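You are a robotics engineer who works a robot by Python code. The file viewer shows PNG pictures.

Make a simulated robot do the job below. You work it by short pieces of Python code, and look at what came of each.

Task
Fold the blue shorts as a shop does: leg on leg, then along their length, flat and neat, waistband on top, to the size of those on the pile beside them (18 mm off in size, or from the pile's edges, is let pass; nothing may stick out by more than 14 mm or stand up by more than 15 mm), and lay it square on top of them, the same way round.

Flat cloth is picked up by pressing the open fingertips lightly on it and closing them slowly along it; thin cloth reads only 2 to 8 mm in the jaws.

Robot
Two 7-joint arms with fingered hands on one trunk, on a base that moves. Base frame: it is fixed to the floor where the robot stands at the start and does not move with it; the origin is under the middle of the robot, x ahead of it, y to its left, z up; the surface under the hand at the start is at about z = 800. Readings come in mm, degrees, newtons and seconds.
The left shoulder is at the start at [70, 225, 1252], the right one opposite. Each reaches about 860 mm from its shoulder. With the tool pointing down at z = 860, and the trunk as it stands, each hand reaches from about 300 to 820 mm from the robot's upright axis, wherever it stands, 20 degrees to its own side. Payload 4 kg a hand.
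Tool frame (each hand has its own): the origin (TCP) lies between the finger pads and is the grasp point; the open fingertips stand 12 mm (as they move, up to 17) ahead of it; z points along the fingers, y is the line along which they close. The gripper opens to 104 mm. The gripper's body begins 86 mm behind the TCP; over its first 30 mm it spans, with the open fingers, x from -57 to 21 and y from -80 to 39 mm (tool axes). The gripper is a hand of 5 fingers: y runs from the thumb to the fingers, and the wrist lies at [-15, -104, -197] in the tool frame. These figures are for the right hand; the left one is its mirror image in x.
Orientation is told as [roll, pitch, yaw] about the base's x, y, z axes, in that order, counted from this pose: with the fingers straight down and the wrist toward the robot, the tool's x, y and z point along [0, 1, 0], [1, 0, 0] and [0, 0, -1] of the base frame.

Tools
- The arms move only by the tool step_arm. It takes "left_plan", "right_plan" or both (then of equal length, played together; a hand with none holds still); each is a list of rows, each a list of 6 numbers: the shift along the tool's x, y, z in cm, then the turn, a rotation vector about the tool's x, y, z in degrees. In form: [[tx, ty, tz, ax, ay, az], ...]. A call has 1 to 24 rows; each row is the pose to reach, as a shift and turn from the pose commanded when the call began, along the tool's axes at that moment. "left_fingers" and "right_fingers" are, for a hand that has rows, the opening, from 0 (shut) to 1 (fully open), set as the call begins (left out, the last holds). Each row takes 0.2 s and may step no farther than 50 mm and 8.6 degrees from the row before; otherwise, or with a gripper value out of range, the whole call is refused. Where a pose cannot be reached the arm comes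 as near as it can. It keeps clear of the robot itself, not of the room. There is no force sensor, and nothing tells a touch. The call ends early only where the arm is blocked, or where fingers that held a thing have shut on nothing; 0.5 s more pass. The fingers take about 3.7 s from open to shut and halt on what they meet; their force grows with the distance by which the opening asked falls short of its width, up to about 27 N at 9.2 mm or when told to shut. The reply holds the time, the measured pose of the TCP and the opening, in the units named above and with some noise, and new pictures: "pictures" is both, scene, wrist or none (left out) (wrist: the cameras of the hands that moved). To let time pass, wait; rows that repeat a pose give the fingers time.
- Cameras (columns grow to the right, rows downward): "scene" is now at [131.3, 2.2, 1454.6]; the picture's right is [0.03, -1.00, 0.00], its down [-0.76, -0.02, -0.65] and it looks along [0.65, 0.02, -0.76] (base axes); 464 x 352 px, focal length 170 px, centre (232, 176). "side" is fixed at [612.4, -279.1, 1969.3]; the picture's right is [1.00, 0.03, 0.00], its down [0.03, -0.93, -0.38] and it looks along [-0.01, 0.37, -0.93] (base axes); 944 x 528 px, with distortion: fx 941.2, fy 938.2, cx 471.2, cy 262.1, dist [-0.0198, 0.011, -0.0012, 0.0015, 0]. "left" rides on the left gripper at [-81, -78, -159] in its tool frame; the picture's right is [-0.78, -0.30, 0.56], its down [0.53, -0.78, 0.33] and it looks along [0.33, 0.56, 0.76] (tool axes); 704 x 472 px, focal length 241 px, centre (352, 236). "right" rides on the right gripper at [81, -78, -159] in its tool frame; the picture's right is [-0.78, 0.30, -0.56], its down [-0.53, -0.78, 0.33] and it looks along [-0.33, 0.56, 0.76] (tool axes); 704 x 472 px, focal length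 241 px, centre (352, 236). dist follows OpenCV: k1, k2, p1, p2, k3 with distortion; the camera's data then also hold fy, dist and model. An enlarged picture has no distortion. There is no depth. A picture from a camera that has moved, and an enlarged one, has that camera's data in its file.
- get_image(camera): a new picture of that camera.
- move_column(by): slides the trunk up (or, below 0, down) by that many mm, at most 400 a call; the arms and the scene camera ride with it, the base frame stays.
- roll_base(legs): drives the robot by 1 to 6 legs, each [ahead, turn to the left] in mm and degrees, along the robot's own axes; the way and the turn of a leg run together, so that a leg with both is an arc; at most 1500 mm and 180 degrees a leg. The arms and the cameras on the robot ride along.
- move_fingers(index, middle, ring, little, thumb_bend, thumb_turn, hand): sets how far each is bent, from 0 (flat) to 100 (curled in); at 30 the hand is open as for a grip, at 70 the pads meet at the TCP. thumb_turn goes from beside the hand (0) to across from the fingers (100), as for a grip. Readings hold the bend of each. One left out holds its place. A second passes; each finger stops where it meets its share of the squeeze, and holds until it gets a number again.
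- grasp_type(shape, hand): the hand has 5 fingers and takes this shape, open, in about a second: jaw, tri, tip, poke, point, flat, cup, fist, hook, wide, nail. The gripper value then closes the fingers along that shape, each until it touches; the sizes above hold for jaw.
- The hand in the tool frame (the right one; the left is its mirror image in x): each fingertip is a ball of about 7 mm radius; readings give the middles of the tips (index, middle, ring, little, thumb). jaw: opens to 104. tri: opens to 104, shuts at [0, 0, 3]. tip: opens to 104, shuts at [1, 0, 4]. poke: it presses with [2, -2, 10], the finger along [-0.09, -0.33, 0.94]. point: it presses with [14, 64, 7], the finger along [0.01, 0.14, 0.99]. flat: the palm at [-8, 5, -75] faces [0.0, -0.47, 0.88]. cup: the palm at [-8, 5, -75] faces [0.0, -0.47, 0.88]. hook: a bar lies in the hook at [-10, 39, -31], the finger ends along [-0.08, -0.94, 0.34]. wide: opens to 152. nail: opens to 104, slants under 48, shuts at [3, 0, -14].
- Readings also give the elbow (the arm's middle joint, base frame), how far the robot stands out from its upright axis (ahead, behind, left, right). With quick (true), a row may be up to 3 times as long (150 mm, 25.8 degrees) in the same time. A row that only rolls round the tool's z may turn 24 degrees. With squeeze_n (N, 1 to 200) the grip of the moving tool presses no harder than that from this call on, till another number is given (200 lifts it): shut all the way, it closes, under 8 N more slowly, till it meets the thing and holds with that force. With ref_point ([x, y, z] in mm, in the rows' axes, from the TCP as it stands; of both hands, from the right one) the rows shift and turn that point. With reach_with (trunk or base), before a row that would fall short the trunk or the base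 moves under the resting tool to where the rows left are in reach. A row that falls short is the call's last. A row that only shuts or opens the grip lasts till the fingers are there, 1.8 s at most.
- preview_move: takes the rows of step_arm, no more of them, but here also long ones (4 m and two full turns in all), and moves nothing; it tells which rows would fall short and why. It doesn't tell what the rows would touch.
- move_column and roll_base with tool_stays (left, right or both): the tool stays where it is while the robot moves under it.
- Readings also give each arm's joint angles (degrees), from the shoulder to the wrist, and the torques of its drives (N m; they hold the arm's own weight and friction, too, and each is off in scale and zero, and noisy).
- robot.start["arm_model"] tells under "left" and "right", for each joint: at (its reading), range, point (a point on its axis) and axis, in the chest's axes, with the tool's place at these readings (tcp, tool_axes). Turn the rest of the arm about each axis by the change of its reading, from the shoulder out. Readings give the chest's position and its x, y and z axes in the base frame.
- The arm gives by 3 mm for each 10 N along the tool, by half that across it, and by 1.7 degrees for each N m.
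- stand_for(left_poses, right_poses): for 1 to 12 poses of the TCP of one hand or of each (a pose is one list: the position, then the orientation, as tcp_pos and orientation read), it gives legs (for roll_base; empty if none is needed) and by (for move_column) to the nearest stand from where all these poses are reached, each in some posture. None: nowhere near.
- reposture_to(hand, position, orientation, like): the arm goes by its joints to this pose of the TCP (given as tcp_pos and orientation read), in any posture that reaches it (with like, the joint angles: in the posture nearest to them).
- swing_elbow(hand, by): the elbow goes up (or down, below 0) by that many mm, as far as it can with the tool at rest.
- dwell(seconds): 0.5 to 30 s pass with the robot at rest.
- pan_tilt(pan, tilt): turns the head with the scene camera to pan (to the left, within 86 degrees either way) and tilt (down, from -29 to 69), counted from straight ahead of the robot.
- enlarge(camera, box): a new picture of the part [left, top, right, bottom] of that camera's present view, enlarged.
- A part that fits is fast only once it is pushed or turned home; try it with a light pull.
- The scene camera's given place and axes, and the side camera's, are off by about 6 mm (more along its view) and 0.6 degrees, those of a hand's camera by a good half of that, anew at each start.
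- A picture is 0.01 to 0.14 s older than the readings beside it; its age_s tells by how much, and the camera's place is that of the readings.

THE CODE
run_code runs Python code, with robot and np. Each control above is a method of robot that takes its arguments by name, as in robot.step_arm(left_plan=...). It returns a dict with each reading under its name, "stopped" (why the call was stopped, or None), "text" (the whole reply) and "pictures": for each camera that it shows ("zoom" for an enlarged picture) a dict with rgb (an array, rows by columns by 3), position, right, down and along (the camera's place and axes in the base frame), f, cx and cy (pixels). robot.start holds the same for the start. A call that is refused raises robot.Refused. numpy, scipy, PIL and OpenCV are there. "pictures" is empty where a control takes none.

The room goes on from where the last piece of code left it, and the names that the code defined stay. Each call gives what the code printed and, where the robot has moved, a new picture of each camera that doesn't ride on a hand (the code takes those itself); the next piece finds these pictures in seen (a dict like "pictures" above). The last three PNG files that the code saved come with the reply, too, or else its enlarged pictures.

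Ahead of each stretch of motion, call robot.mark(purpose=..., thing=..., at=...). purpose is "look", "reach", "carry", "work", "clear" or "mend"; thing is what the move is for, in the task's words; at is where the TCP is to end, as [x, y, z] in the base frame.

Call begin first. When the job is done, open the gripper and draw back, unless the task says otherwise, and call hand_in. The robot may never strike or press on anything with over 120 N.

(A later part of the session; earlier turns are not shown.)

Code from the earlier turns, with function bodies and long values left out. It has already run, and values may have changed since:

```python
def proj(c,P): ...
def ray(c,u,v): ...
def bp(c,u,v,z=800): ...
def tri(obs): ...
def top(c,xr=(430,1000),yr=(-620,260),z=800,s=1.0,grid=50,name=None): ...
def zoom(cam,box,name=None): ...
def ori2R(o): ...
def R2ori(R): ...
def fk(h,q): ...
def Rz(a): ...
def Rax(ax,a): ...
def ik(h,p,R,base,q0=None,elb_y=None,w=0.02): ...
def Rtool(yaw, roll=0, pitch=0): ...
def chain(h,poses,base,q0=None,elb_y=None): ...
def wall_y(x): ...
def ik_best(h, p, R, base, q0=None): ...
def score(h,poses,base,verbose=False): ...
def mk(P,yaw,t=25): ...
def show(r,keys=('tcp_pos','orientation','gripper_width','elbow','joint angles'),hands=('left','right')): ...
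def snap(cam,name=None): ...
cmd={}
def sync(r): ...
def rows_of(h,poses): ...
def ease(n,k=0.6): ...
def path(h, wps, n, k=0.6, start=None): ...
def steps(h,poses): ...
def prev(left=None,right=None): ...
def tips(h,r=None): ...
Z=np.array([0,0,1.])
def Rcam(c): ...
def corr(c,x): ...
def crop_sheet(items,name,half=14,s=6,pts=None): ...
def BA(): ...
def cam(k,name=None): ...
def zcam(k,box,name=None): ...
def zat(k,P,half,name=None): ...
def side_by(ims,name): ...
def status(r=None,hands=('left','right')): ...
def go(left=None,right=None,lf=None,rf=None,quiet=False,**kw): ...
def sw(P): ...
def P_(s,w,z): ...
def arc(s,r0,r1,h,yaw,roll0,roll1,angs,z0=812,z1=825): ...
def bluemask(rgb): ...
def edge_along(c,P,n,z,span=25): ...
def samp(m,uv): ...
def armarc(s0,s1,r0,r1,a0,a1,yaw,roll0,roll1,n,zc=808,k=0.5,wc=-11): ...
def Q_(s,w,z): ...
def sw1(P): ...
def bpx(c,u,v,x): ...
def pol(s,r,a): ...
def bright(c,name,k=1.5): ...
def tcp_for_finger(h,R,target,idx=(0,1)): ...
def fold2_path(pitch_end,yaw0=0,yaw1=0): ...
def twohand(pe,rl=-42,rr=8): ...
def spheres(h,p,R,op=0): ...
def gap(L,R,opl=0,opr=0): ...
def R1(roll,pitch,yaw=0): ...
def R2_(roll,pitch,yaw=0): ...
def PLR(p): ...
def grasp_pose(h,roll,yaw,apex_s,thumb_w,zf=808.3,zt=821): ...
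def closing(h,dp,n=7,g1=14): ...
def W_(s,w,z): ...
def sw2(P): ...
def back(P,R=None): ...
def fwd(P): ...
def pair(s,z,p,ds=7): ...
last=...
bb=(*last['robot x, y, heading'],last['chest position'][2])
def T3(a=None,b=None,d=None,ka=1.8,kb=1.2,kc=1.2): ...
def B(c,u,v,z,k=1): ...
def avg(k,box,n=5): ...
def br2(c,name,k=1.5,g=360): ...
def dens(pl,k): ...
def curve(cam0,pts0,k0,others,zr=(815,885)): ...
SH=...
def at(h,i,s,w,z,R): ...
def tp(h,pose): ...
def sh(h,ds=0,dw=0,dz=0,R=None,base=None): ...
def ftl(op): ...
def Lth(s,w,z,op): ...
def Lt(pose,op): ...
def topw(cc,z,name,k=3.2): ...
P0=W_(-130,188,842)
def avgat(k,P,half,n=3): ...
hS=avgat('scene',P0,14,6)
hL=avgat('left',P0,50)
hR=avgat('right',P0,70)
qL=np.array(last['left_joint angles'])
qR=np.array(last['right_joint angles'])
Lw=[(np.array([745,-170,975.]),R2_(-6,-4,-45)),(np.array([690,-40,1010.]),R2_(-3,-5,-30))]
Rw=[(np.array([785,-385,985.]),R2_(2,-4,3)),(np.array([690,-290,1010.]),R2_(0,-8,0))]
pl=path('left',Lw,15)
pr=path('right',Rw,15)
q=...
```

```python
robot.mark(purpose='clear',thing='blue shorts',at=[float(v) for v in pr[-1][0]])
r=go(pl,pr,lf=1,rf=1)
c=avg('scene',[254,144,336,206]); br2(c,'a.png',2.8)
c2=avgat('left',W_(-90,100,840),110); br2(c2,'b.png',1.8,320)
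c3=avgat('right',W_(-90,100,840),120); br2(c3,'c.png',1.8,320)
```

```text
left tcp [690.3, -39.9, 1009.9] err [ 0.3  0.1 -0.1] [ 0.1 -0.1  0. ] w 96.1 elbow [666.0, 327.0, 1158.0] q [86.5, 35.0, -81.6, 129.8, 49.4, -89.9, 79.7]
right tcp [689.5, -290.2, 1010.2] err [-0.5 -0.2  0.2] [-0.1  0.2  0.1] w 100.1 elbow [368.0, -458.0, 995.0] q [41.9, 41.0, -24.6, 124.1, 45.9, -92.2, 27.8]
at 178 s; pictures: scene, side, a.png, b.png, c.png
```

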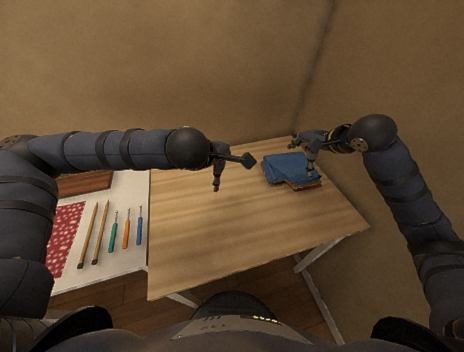

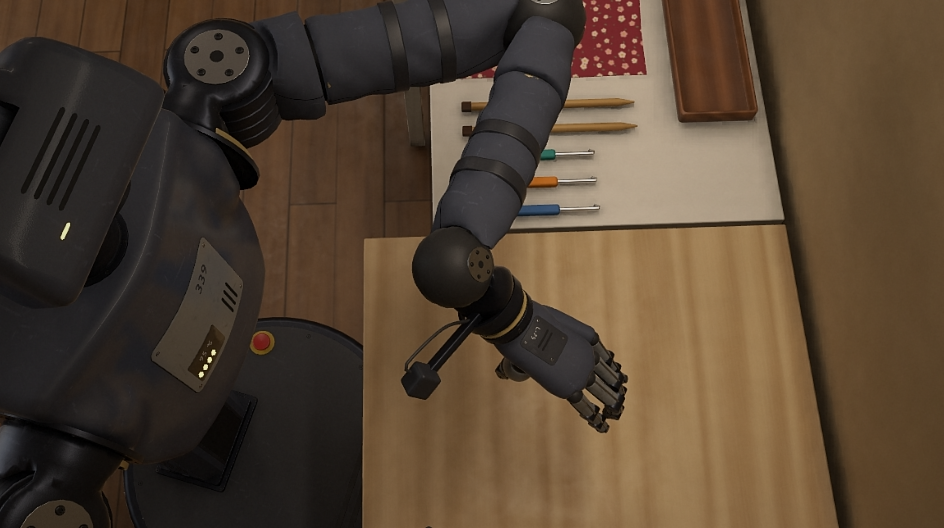

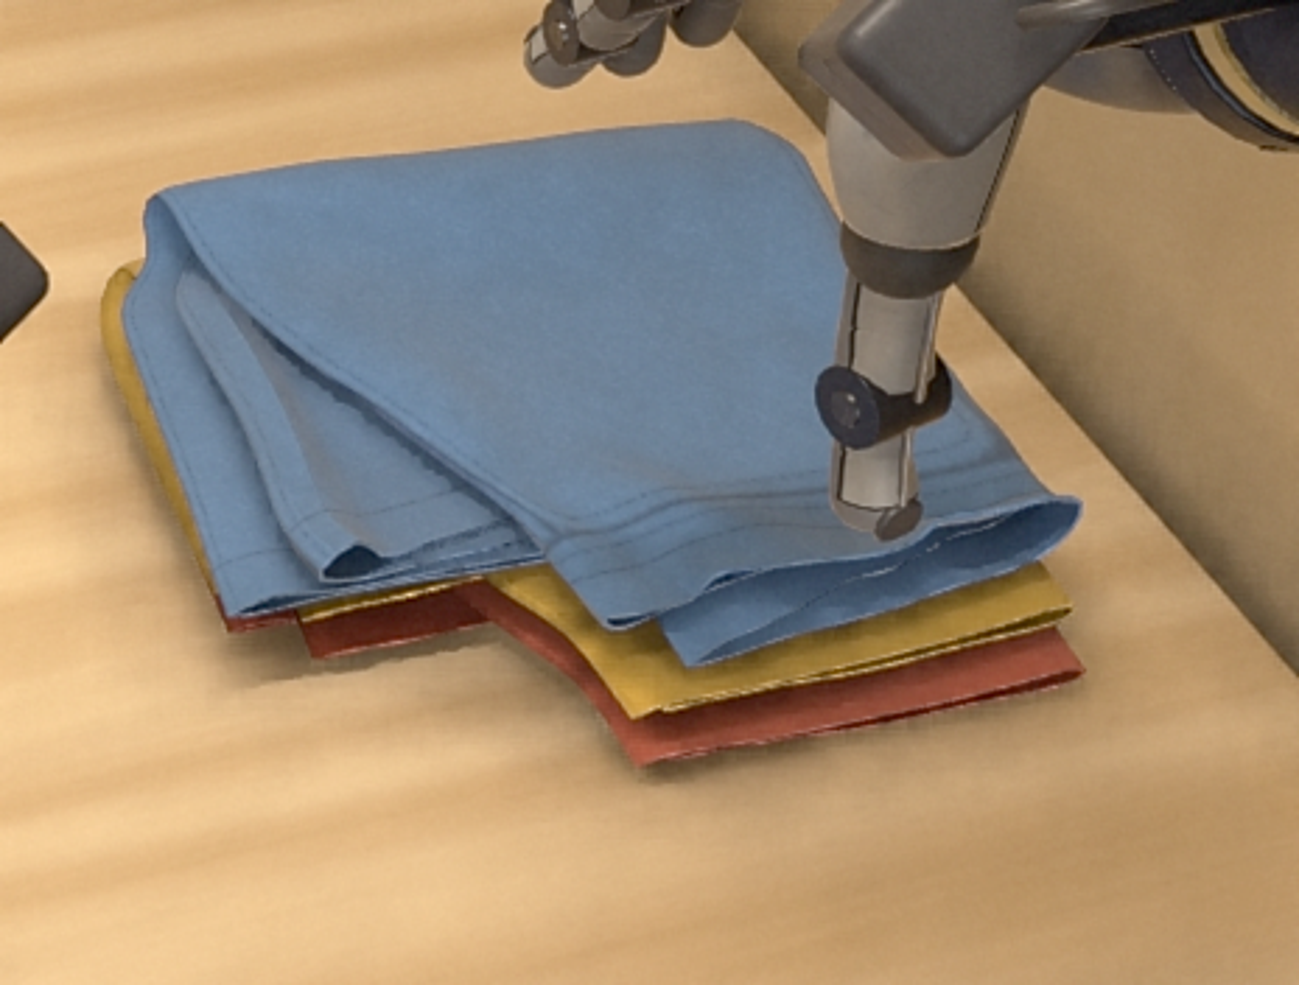

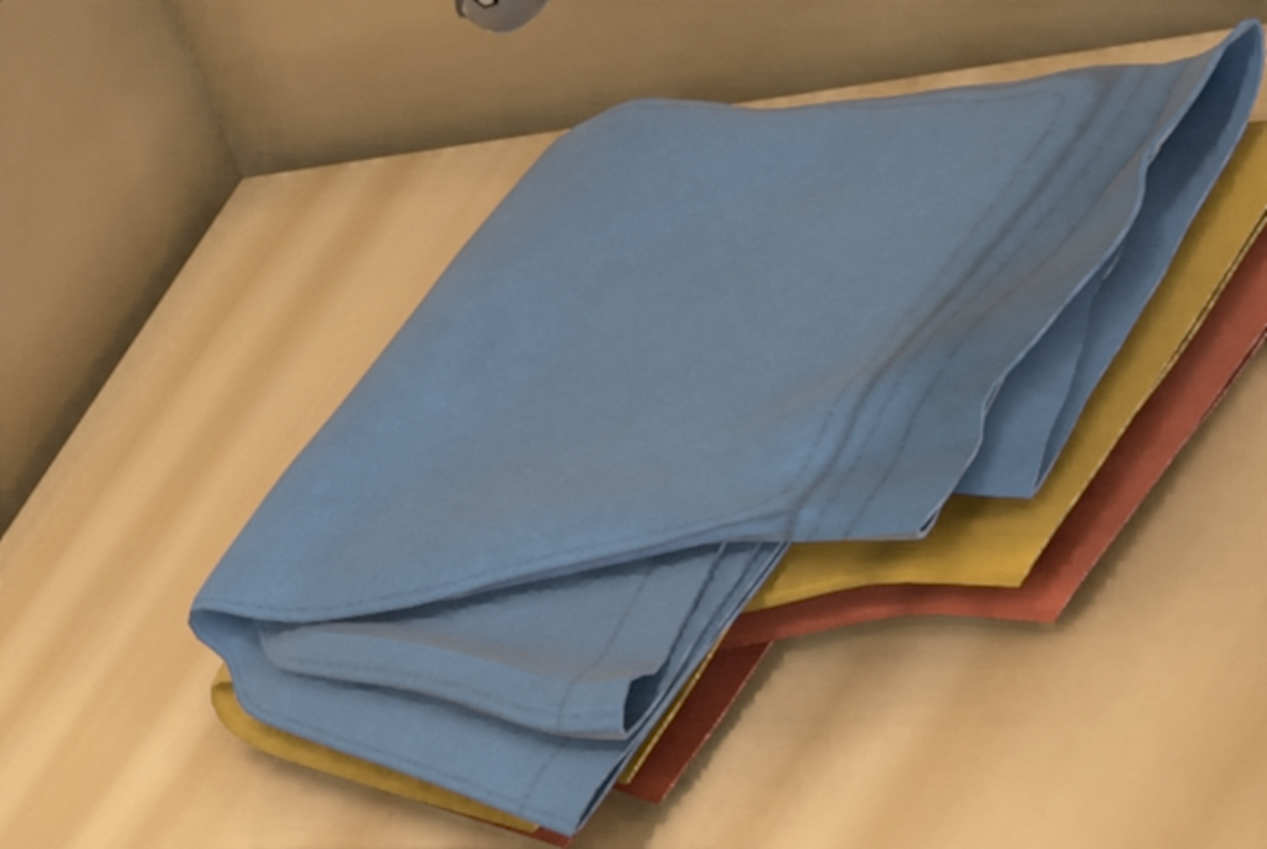

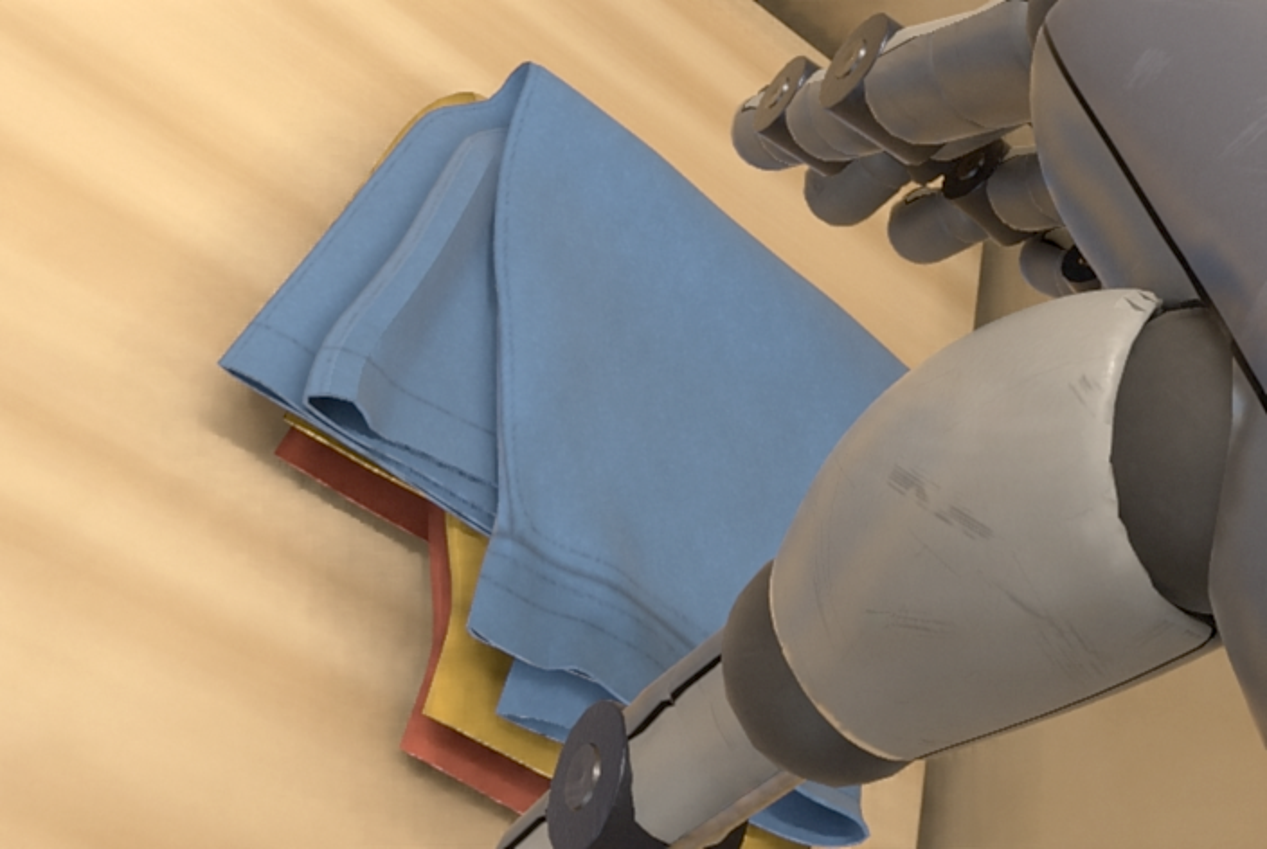

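```python
K=dict(ka=2.8,kb=1.8,kc=1.8)
for nm,args in dict(farL=((157,193),(194,607),(529,63)),peak=((360,541),(629,677),(355,403)),hemBot=((229,614),(572,835),(218,364)),A_l=((607,627),(921,537),(467,630)),D_l=((693,665),(1034,497),(497,714)),yel=((636,716),(1020,586),(422,713))).items():
    t=T3(*args,**K); print(nm,np.round(t[1],1).tolist(), sw2(t[0]))
# far right hump: silhouette from the left camera at the known edge w
for u,v in ((560,135),(600,113),(635,99),(700,102),(760,109),(900,93),(1100,66)):
    print((u,v),[B(c2,u,v,z,1.8).tolist() for z in (845,850,855,860)])
```

```text
farL [[0.2, -0.1], [0.2, 0.4], [0.1, -0.3]] [ -3.7 184.8 857.4]
peak [[-1.0, -0.5], [1.6, 0.0], [0.7, 0.2]] [-136.3  184.6  852.3]
hemBot [[-0.6, -0.3], [0.3, -0.3], [-0.0, 0.6]] [-135.2  217.2  832. ]
A_l [[-1.2, -0.5], [0.5, 0.1], [0.7, 1.3]] [-170.5  128.3  838.1]
D_l [[-1.6, 0.2], [0.5, -1.1], [1.0, 1.2]] [-183.8  109.2  830.8]
yel [[-1.7, 0.1], [0.9, -1.0], [1.0, 1.1]] [-188.6  125.5  821.2]
(560, 135) [[-10.1, -6.7, 845.0], [-14.8, -0.3, 850.0], [-19.4, 6.1, 855.0], [-24.1, 12.5, 860.0]]
(600, 113) [[-19.0, -13.6, 845.0], [-23.6, -7.0, 850.0], [-28.1, -0.5, 855.0], [-32.6, 6.0, 860.0]]
(635, 99) [[-27.8, -17.2, 845.0], [-32.2, -10.6, 850.0], [-36.6, -4.0, 855.0], [-41.0, 2.6, 860.0]]
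(700, 102) [[-49.6, -11.8, 845.0], [-53.7, -5.3, 850.0], [-57.7, 1.2, 855.0], [-61.8, 7.7, 860.0]]
(760, 109) [[-69.2, -5.5, 845.0], [-72.9, 0.9, 850.0], [-76.6, 7.3, 855.0], [-80.4, 13.6, 860.0]]
(900, 93) [[-104.5, -4.0, 845.0], [-107.6, 2.3, 850.0], [-110.8, 8.7, 855.0], [-114.0, 15.1, 860.0]]
(1100, 66) [[-147.1, -3.6, 845.0], [-149.6, 2.8, 850.0], [-152.1, 9.2, 855.0], [-154.6, 15.5, 860.0]]
at 178 s; pictures: none, as the robot has not moved
```

```python
SH['right']=np.array(last['right_fingertips']); print(SH['right'])
spots=[(-31,13,R2_(2,5,2)),(-13,64,R2_(5,5,-2)),(-9,114,R2_(5,5,-3)),(-8,160,R2_(4,5,-2))]
def sp(i,z): s,w,R=spots[i]; return at('right',1,s,w,z,R)
q=np.array(last['right_joint angles'])
for i in range(4):
    p_=sp(i,845.5); q,e,pts=ik('right',*p_,bb,q); print(i,tp('right',p_).tolist(),q.round(),round(e,1),pts[3:].round().tolist(),gap(cmd['left'],p_,104,104))
pr=path('right',[at('right',1,-60,45,935,R2_(2,1,2)),sp(0,878),sp(0,845.5)],16)
prev(None,pr)
```

```text
[[  5.5  58.9   2.5]
 [-12.   58.9   4.3]
 [-28.5  59.4   0.4]
 [-43.3  54.5 -17.8]
 [  1.1 -59.4   1.8]]
0 [[-31.4, 30.4, 848.0], [-31.0, 13.0, 845.5], [-29.6, -3.6, 848.7], [-32.5, -19.2, 866.7], [-149.0, 21.9, 858.6]] [ 50.  32. -29.  66.  51. -73.  -9.] 0.0 [[421.0, -424.0, 1000.0], [519.0, -445.0, 1009.0], [724.0, -461.0, 1060.0], [752.0, -456.0, 1013.0]] (239, 9, 19)
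1 [[-12.1, 81.3, 848.8], [-13.0, 64.0, 845.5], [-12.9, 47.2, 847.9], [-16.8, 31.1, 865.2], [-130.0, 80.9, 859.7]] [ 49.  27. -30.  69.  46. -74.   2.] 0.0 [[435.0, -403.0, 991.0], [535.0, -413.0, 1003.0], [738.0, -408.0, 1060.0], [767.0, -403.0, 1013.0]] (184, 9, 19)
2 [[-7.8, 131.3, 848.7], [-9.0, 114.0, 845.5], [-9.1, 97.2, 848.0], [-13.3, 81.2, 865.3], [-125.6, 133.0, 859.9]] [ 48.  24. -32.  75.  41. -76.  10.] 0.0 [[440.0, -386.0, 980.0], [540.0, -385.0, 996.0], [739.0, -355.0, 1060.0], [768.0, -351.0, 1014.0]] (132, 9, 19)
3 [[-7.1, 177.3, 848.5], [-8.0, 160.0, 845.5], [-7.8, 143.3, 848.2], [-11.7, 127.4, 865.8], [-125.0, 177.0, 859.4]] [ 47.  21. -35.  79.  37. -78.  14.] 0.0 [[446.0, -371.0, 972.0], [544.0, -359.0, 990.0], [737.0, -308.0, 1060.0], [766.0, -305.0, 1014.0]] (86, 9, 19)
R steps (np.float64(22.0), np.float64(1.3))
every row is in reach
right fingertips at the last pose, as now bent (base frame): [[865.0, -418.0, 847.0], [867.0, -436.0, 846.0], [870.0, -452.0, 849.0], [869.0, -468.0, 867.0], [748.0, -436.0, 859.0]]
at 180 s; pictures: scene, side
```

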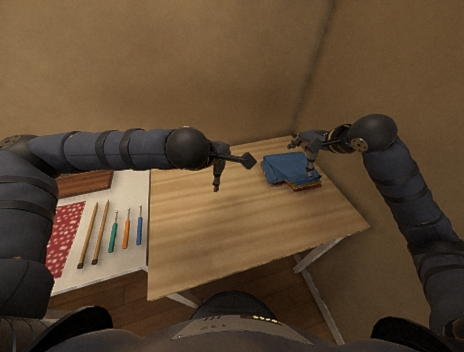

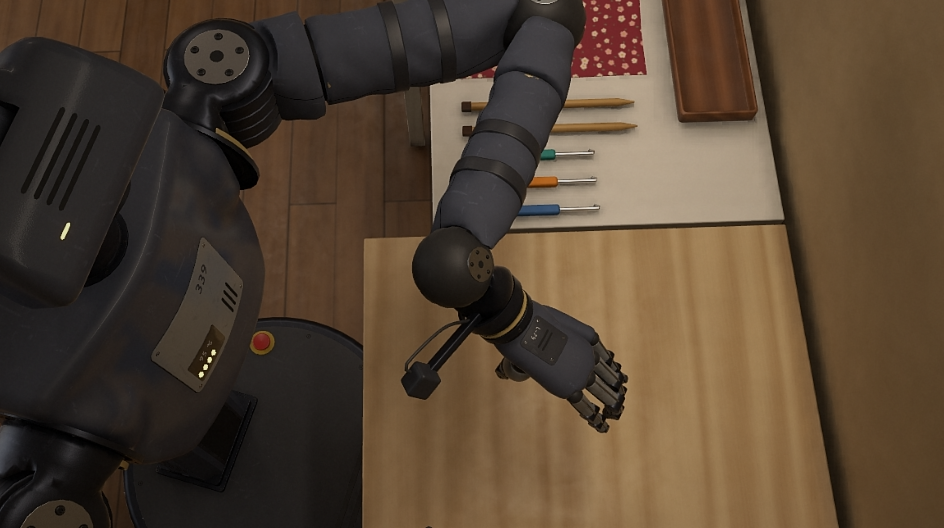

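```python
pr=path('right',[at('right',1,-60,45,935,R2_(2,1,2)),sp(0,878),sp(0,844.5)],16)
robot.mark(purpose='work',thing='blue shorts (pat the fold flat)',at=[float(v) for v in pr[-1][0]])
r=go(None,pr)
print(np.round([sw2(t) for t in tips('right')],1))
c2=avgat('left',W_(-90,100,840),115,2); br2(c2,'b.png',1.8,320)
```

```text
right tcp [808.4, -429.7, 857.1] err [0.3 0.2 2.8] [-0.  -0.6 -0.1] w 99.8 elbow [419.0, -429.0, 1000.0] q [49.1, 32.7, -29.6, 67.9, 51.3, -71.8, -8.3]
[[ -31.    30.5  850.4]
 [ -30.6   13.9  848.1]
 [ -29.3   -3.5  851.2]
 [ -31.7  -18.7  869.3]
 [-148.7   22.2  859.8]]
at 183 s; pictures: scene, side, b.png
```

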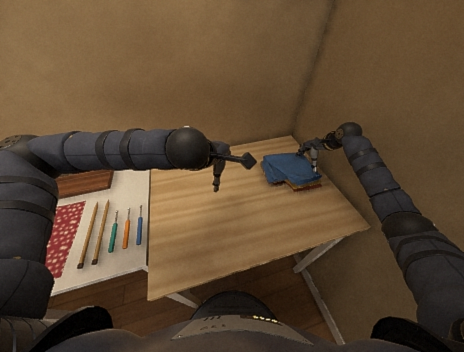

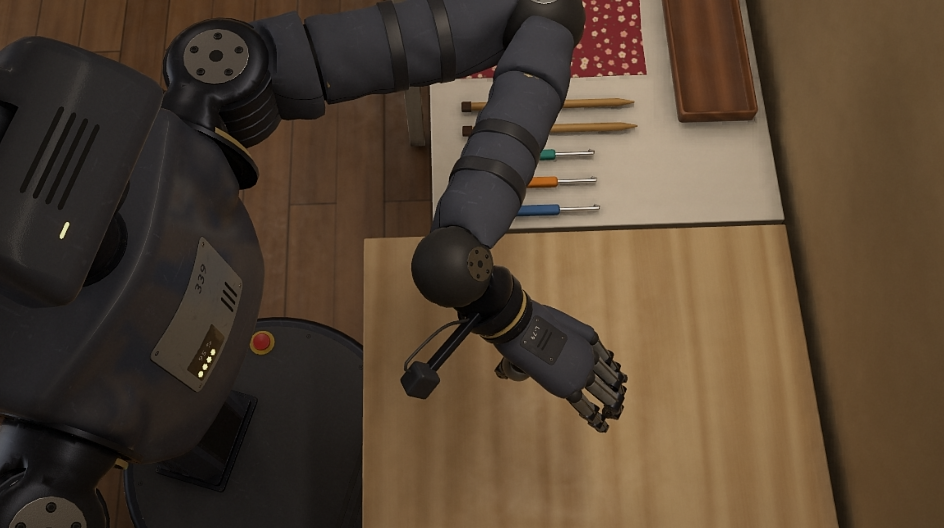

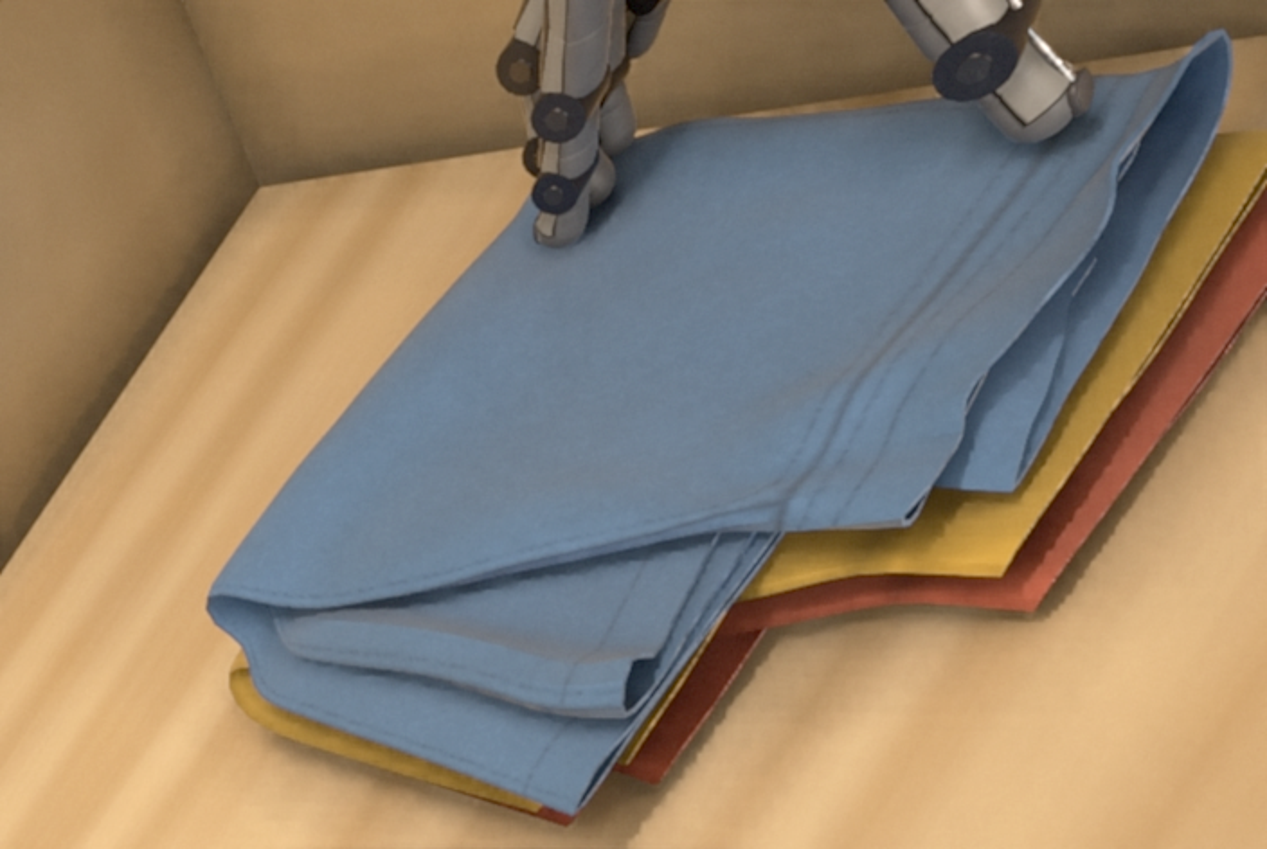

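```python
def hop(i,j,start,z=844.5):
    mid=((sp(i,878)[0]+sp(j,878)[0])/2+Z*2,spots[j][2])
    p=path('right',[sp(i,868),mid,sp(j,870),sp(j,z)],9,start=start); return p+[p[-1]]*2
pr=hop(0,1,cmd['right']); pr+=hop(1,2,pr[-1])
robot.mark(purpose='work',thing='blue shorts (pat the fold flat)',at=[float(v) for v in pr[-1][0]])
r=go(None,pr)
print(np.round([sw2(t) for t in tips('right')],1))
c2=avgat('left',W_(-90,100,840),115,2); br2(c2,'b.png',1.8,320)
c=avg('scene',[254,144,336,206]); br2(c,'a.png',2.8)
```

```text
right tcp [825.4, -322.5, 857.9] err [0.8 0.3 2.8] [-0.  -0.8  0.2] w 100.1 elbow [439.0, -392.0, 981.0] q [47.7, 25.0, -33.3, 76.2, 41.4, -74.9, 10.6]
[[  -6.9  131.7  851.2]
 [  -6.3  115.4  847.8]
 [  -8.1   97.7  850.5]
 [ -11.8   82.   868. ]
 [-124.9  133.   860.9]]
at 189 s; pictures: scene, side, b.png, a.png
```

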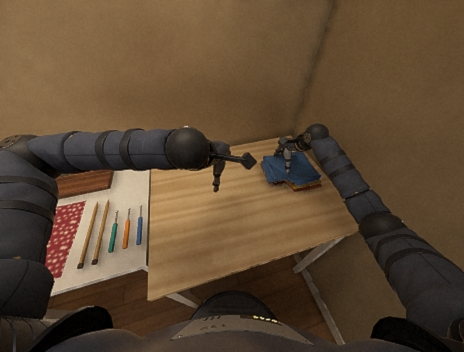

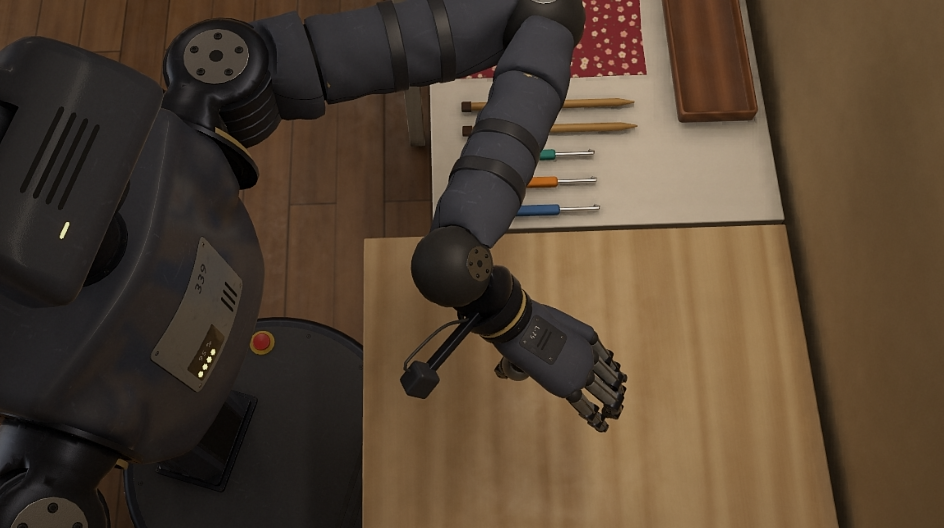

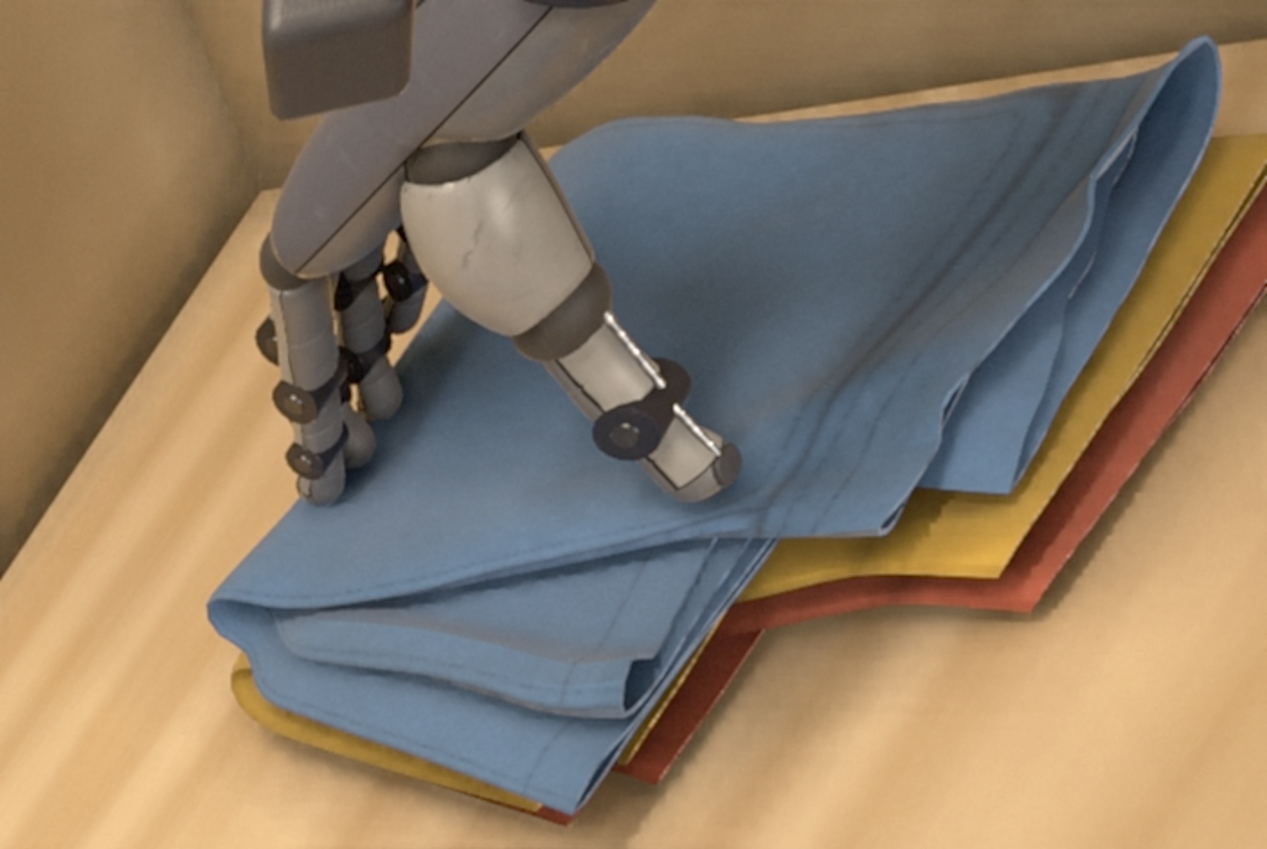

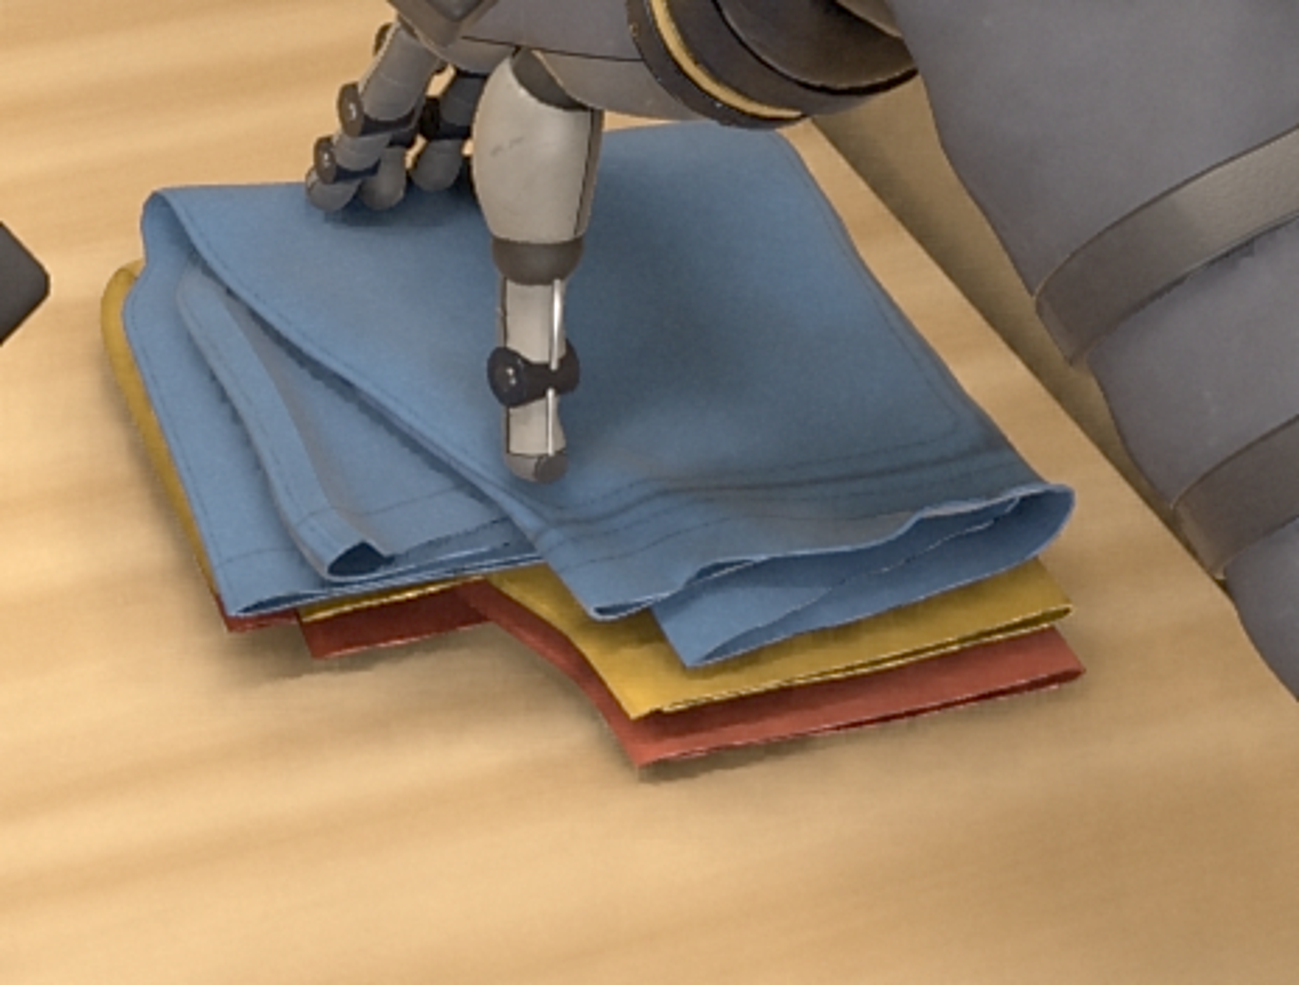

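```python
spots[3]=(-10,162,R2_(0,6,-1))
pr=hop(2,3,cmd['right'],z=843.5)
print(tp('right',pr[-1]))
robot.mark(purpose='work',thing='blue shorts (pat the fold flat)',at=[float(v) for v in pr[-1][0]])
r=go(None,pr)
print(np.round([sw2(t) for t in tips('right')],1))
c2=avgat('left',W_(-90,100,840),115,2); br2(c2,'c.png',1.8,320)
pr=path('right',[sh('right',0,0,25),(np.array([770,-290,950.]),R2_(0,-1,0)),(np.array([700,-300,1005.]),R2_(0,-8,0))],11)
robot.mark(purpose='clear',thing='blue shorts',at=[float(v) for v in pr[-1][0]])
r=go(None,pr)
c=avg('scene',[254,144,336,206]); br2(c,'a.png',2.8)
c2=avgat('left',W_(-90,100,840),115,3); br2(c2,'b.png',1.8,320)
c3=avgat('right',W_(-90,100,840),120); br2(c3,'d.png',1.8,320)
```

```text
[[  -9.5  179.5  845.3]
 [ -10.   162.   843.5]
 [  -9.4  145.5  847.4]
 [ -12.6  130.8  866. ]
 [-127.1  177.2  858.3]]
right tcp [820.2, -276.0, 856.2] err [-0.   0.6  2.3] [ 0.  -0.4 -0.1] w 99.5 elbow [449.0, -375.0, 976.0] q [48.0, 21.6, -38.1, 80.6, 35.3, -78.7, 15.2]
[[  -9.4  180.   848. ]
 [  -8.3  162.8  846.9]
 [  -9.4  146.   850.1]
 [ -12.1  131.7  868.8]
 [-127.2  177.8  860.2]]
right tcp [699.7, -300.2, 1005.5] err [-0.3 -0.2  0.5] [-0.1 -0.3 -0.1] w 99.5 elbow [368.0, -457.0, 991.0] q [41.2, 40.7, -23.6, 121.7, 45.5, -90.5, 25.5]
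at 196 s; pictures: scene, side, a.png, b.png, d.png
```

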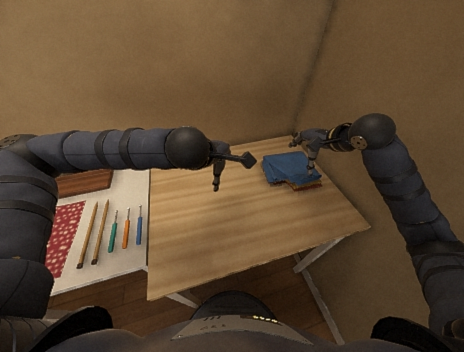

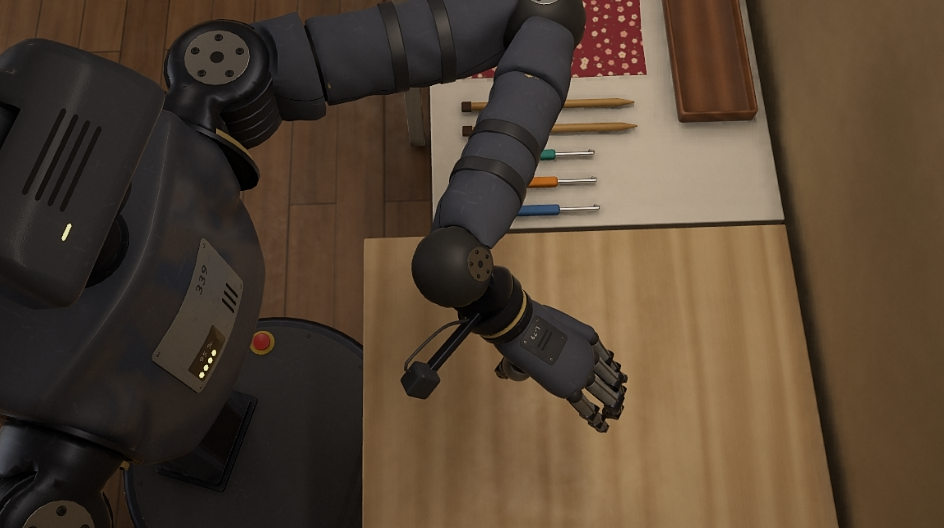

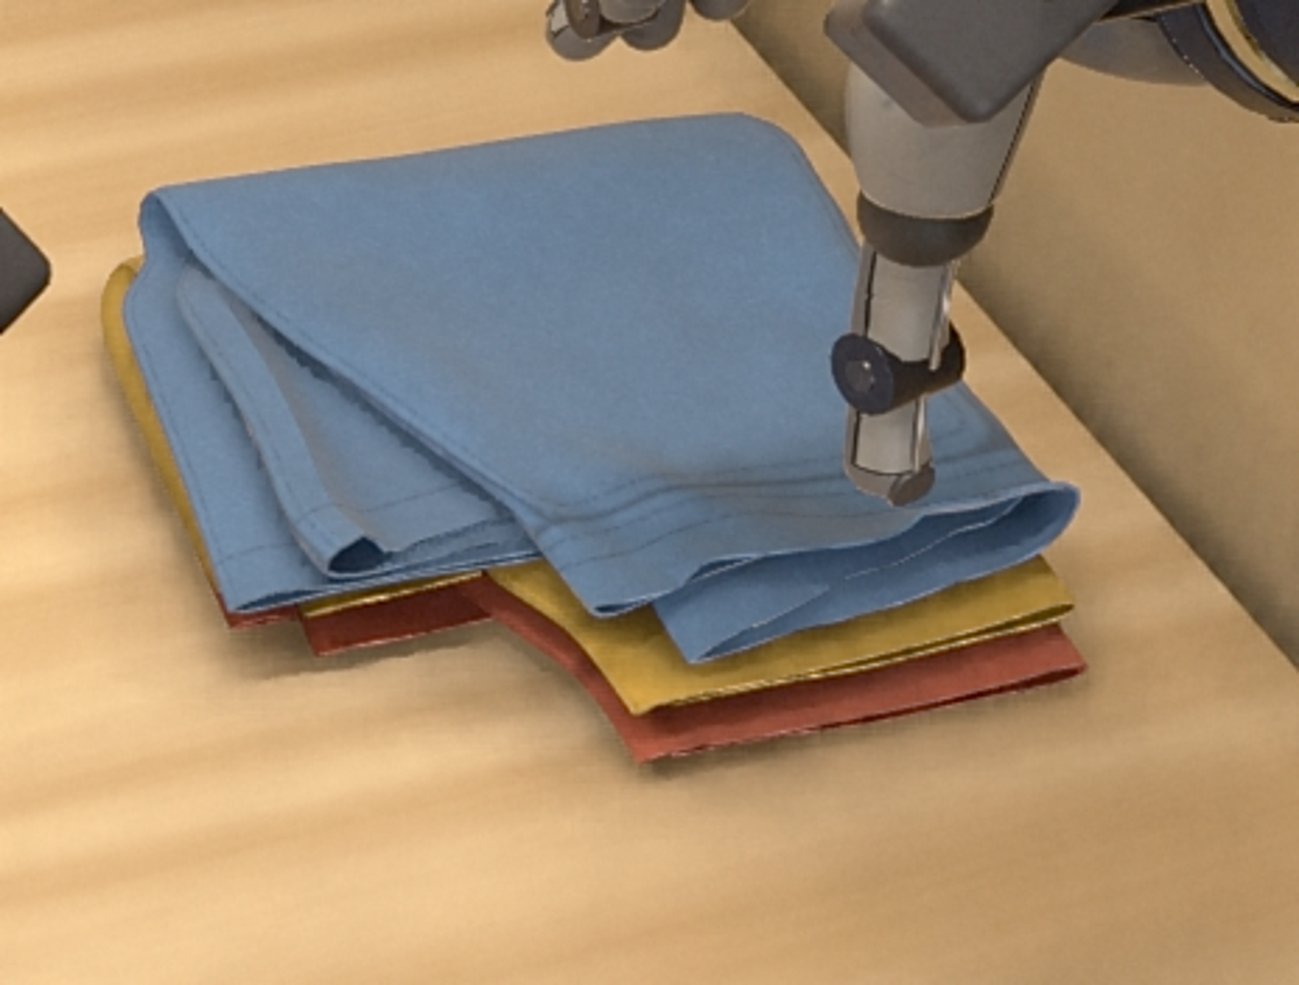

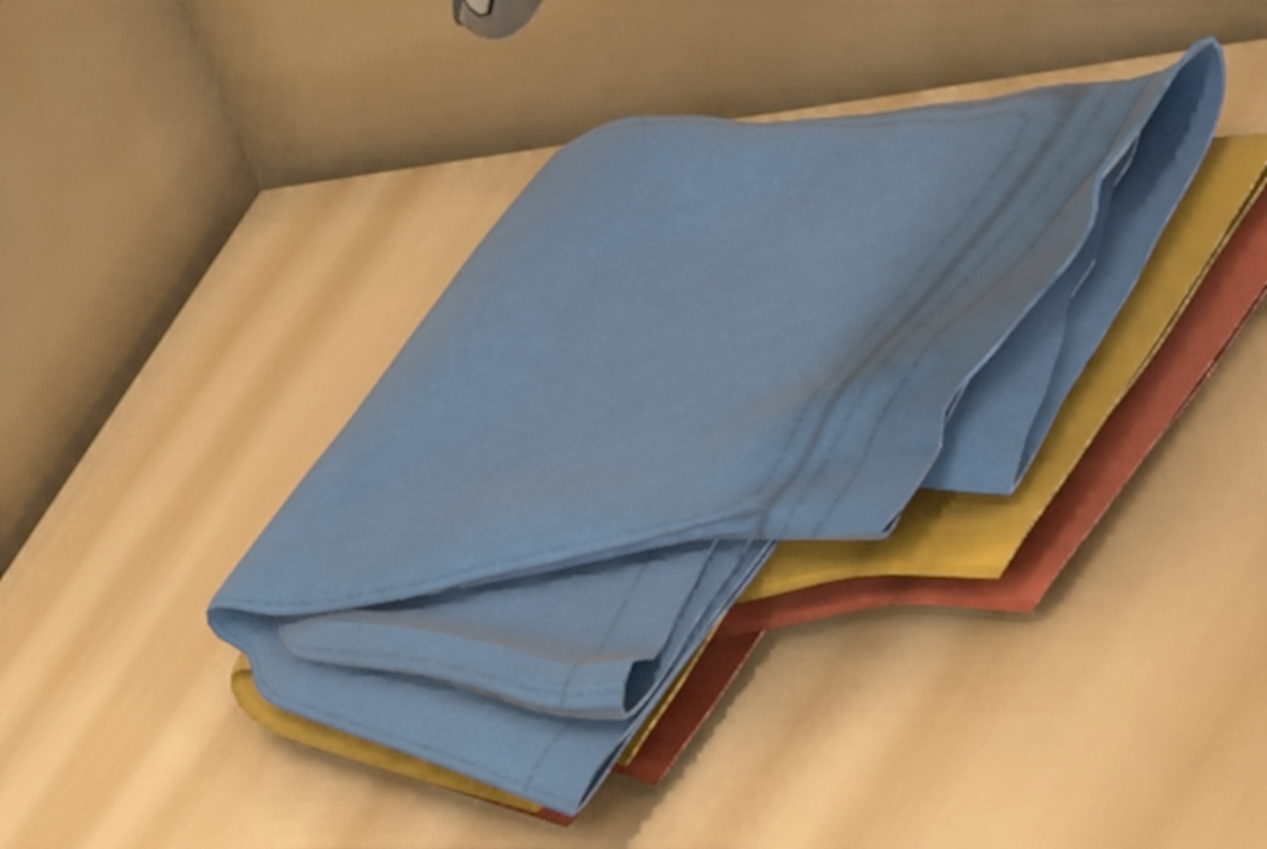

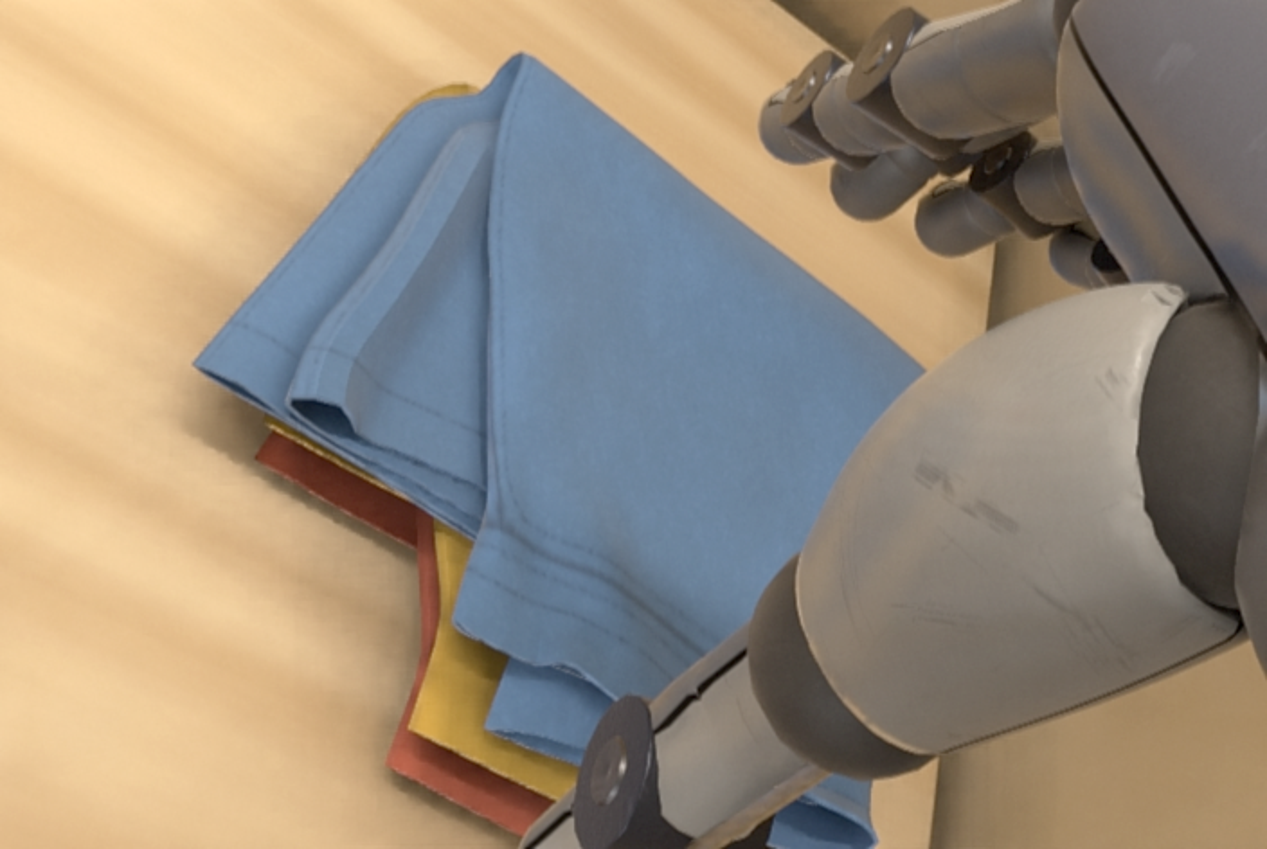

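```python
K=dict(ka=2.8,kb=1.8,kc=1.8)
for nm,args in dict(farL=((154,191),(211,607),(523,54)),peak=((364,537),(630,660),(340,406)),hemBot=((230,612),(577,815),(193,365)),A_l=((598,616),(887,537),(455,624)),D_l=((694,662),(1012,493),(485,731)),yel=((638,714),(1000,577),(409,730)),wrap=((1076,488),(1212,38),None),bend=((921,510),(1094,178),None),notch=((703,568),(948,410),(565,665))).items():
    t=T3(*args,**K); print(nm,np.round(t[1],1).tolist(), sw2(t[0]))
for u,v in ((560,150),(600,125),(635,116),(700,117),(760,123),(900,110),(1070,84)):
    print((u,v),[B(c2,u,v,z,1.8).tolist() for z in (845,850,855,860)])
for u,v in ((460,277),(380,380),(300,490)): print((u,v),[B(c2,u,v,z,1.8).tolist() for z in (845,850,855)])
for u,v in ((610,125),(720,213),(830,296),(915,362)): print((u,v),[B(c3,u,v,z,1.8).tolist() for z in (845,850,855)])
```

```text
farL [[-0.3, 0.4], [0.6, -0.2], [0.6, -0.7]] [  2.7 182.8 849.9]
peak [[-0.5, -0.6], [1.5, 0.6], [0.7, -0.2]] [-136.2  183.5  852.1]
hemBot [[-0.1, -0.2], [-0.5, -0.2], [-0.3, 0.7]] [-135.6  217.   831.5]
A_l [[-1.3, -0.5], [0.0, -0.3], [0.5, 2.0]] [-166.9  129.4  837.1]
D_l [[-1.2, 0.3], [1.7, -0.8], [1.2, -0.4]] [-184.4  109.7  831.2]
yel [[-1.1, 0.1], [1.3, -0.6], [0.9, 0.1]] [-188.7  124.9  820.4]
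wrap [[-0.0, -0.1], [-0.0, 0.2]] [-172.9   -4.   851.1]
bend [[0.2, -1.2], [1.0, 1.9]] [-170.    41.8  855. ]
notch [[-0.4, -0.5], [0.4, 0.6], [0.3, 0.5]] [-167.5  102.   848.2]
(560, 150) [[-9.6, -6.4, 845.0], [-14.2, 0.0, 850.0], [-18.9, 6.4, 855.0], [-23.6, 12.9, 860.0]]
(600, 125) [[-18.3, -14.9, 845.0], [-22.8, -8.3, 850.0], [-27.4, -1.8, 855.0], [-31.9, 4.8, 860.0]]
(635, 116) [[-28.7, -16.4, 845.0], [-33.1, -9.9, 850.0], [-37.5, -3.3, 855.0], [-41.9, 3.3, 860.0]]
(700, 117) [[-51.1, -11.7, 845.0], [-55.1, -5.2, 850.0], [-59.2, 1.3, 855.0], [-63.2, 7.8, 860.0]]
(760, 123) [[-71.3, -5.5, 845.0], [-75.0, 0.9, 850.0], [-78.8, 7.3, 855.0], [-82.5, 13.7, 860.0]]
(900, 110) [[-108.7, -2.8, 845.0], [-111.8, 3.6, 850.0], [-114.9, 9.9, 855.0], [-118.0, 16.3, 860.0]]
(1070, 84) [[-146.1, -3.5, 845.0], [-148.6, 2.9, 850.0], [-151.2, 9.2, 855.0], [-153.7, 15.6, 860.0]]
(460, 277) [[-3.6, 44.5, 845.0], [-8.4, 50.1, 850.0], [-13.2, 55.7, 855.0]]
(380, 380) [[0.8, 86.4, 845.0], [-4.0, 91.3, 850.0], [-8.9, 96.2, 855.0]]
(300, 490) [[3.5, 131.4, 845.0], [-1.4, 135.6, 850.0], [-6.3, 139.8, 855.0]]
(610, 125) [[2.5, 145.8, 845.0], [-2.3, 147.3, 850.0], [-7.1, 148.8, 855.0]]
(720, 213) [[-2.3, 97.6, 845.0], [-7.1, 99.9, 850.0], [-11.8, 102.2, 855.0]]
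(830, 296) [[-5.5, 46.8, 845.0], [-10.2, 50.0, 850.0], [-14.9, 53.2, 855.0]]
(915, 362) [[-8.9, 5.0, 845.0], [-13.5, 8.9, 850.0], [-18.1, 12.7, 855.0]]
at 196 s; pictures: none, as the robot has not moved
```

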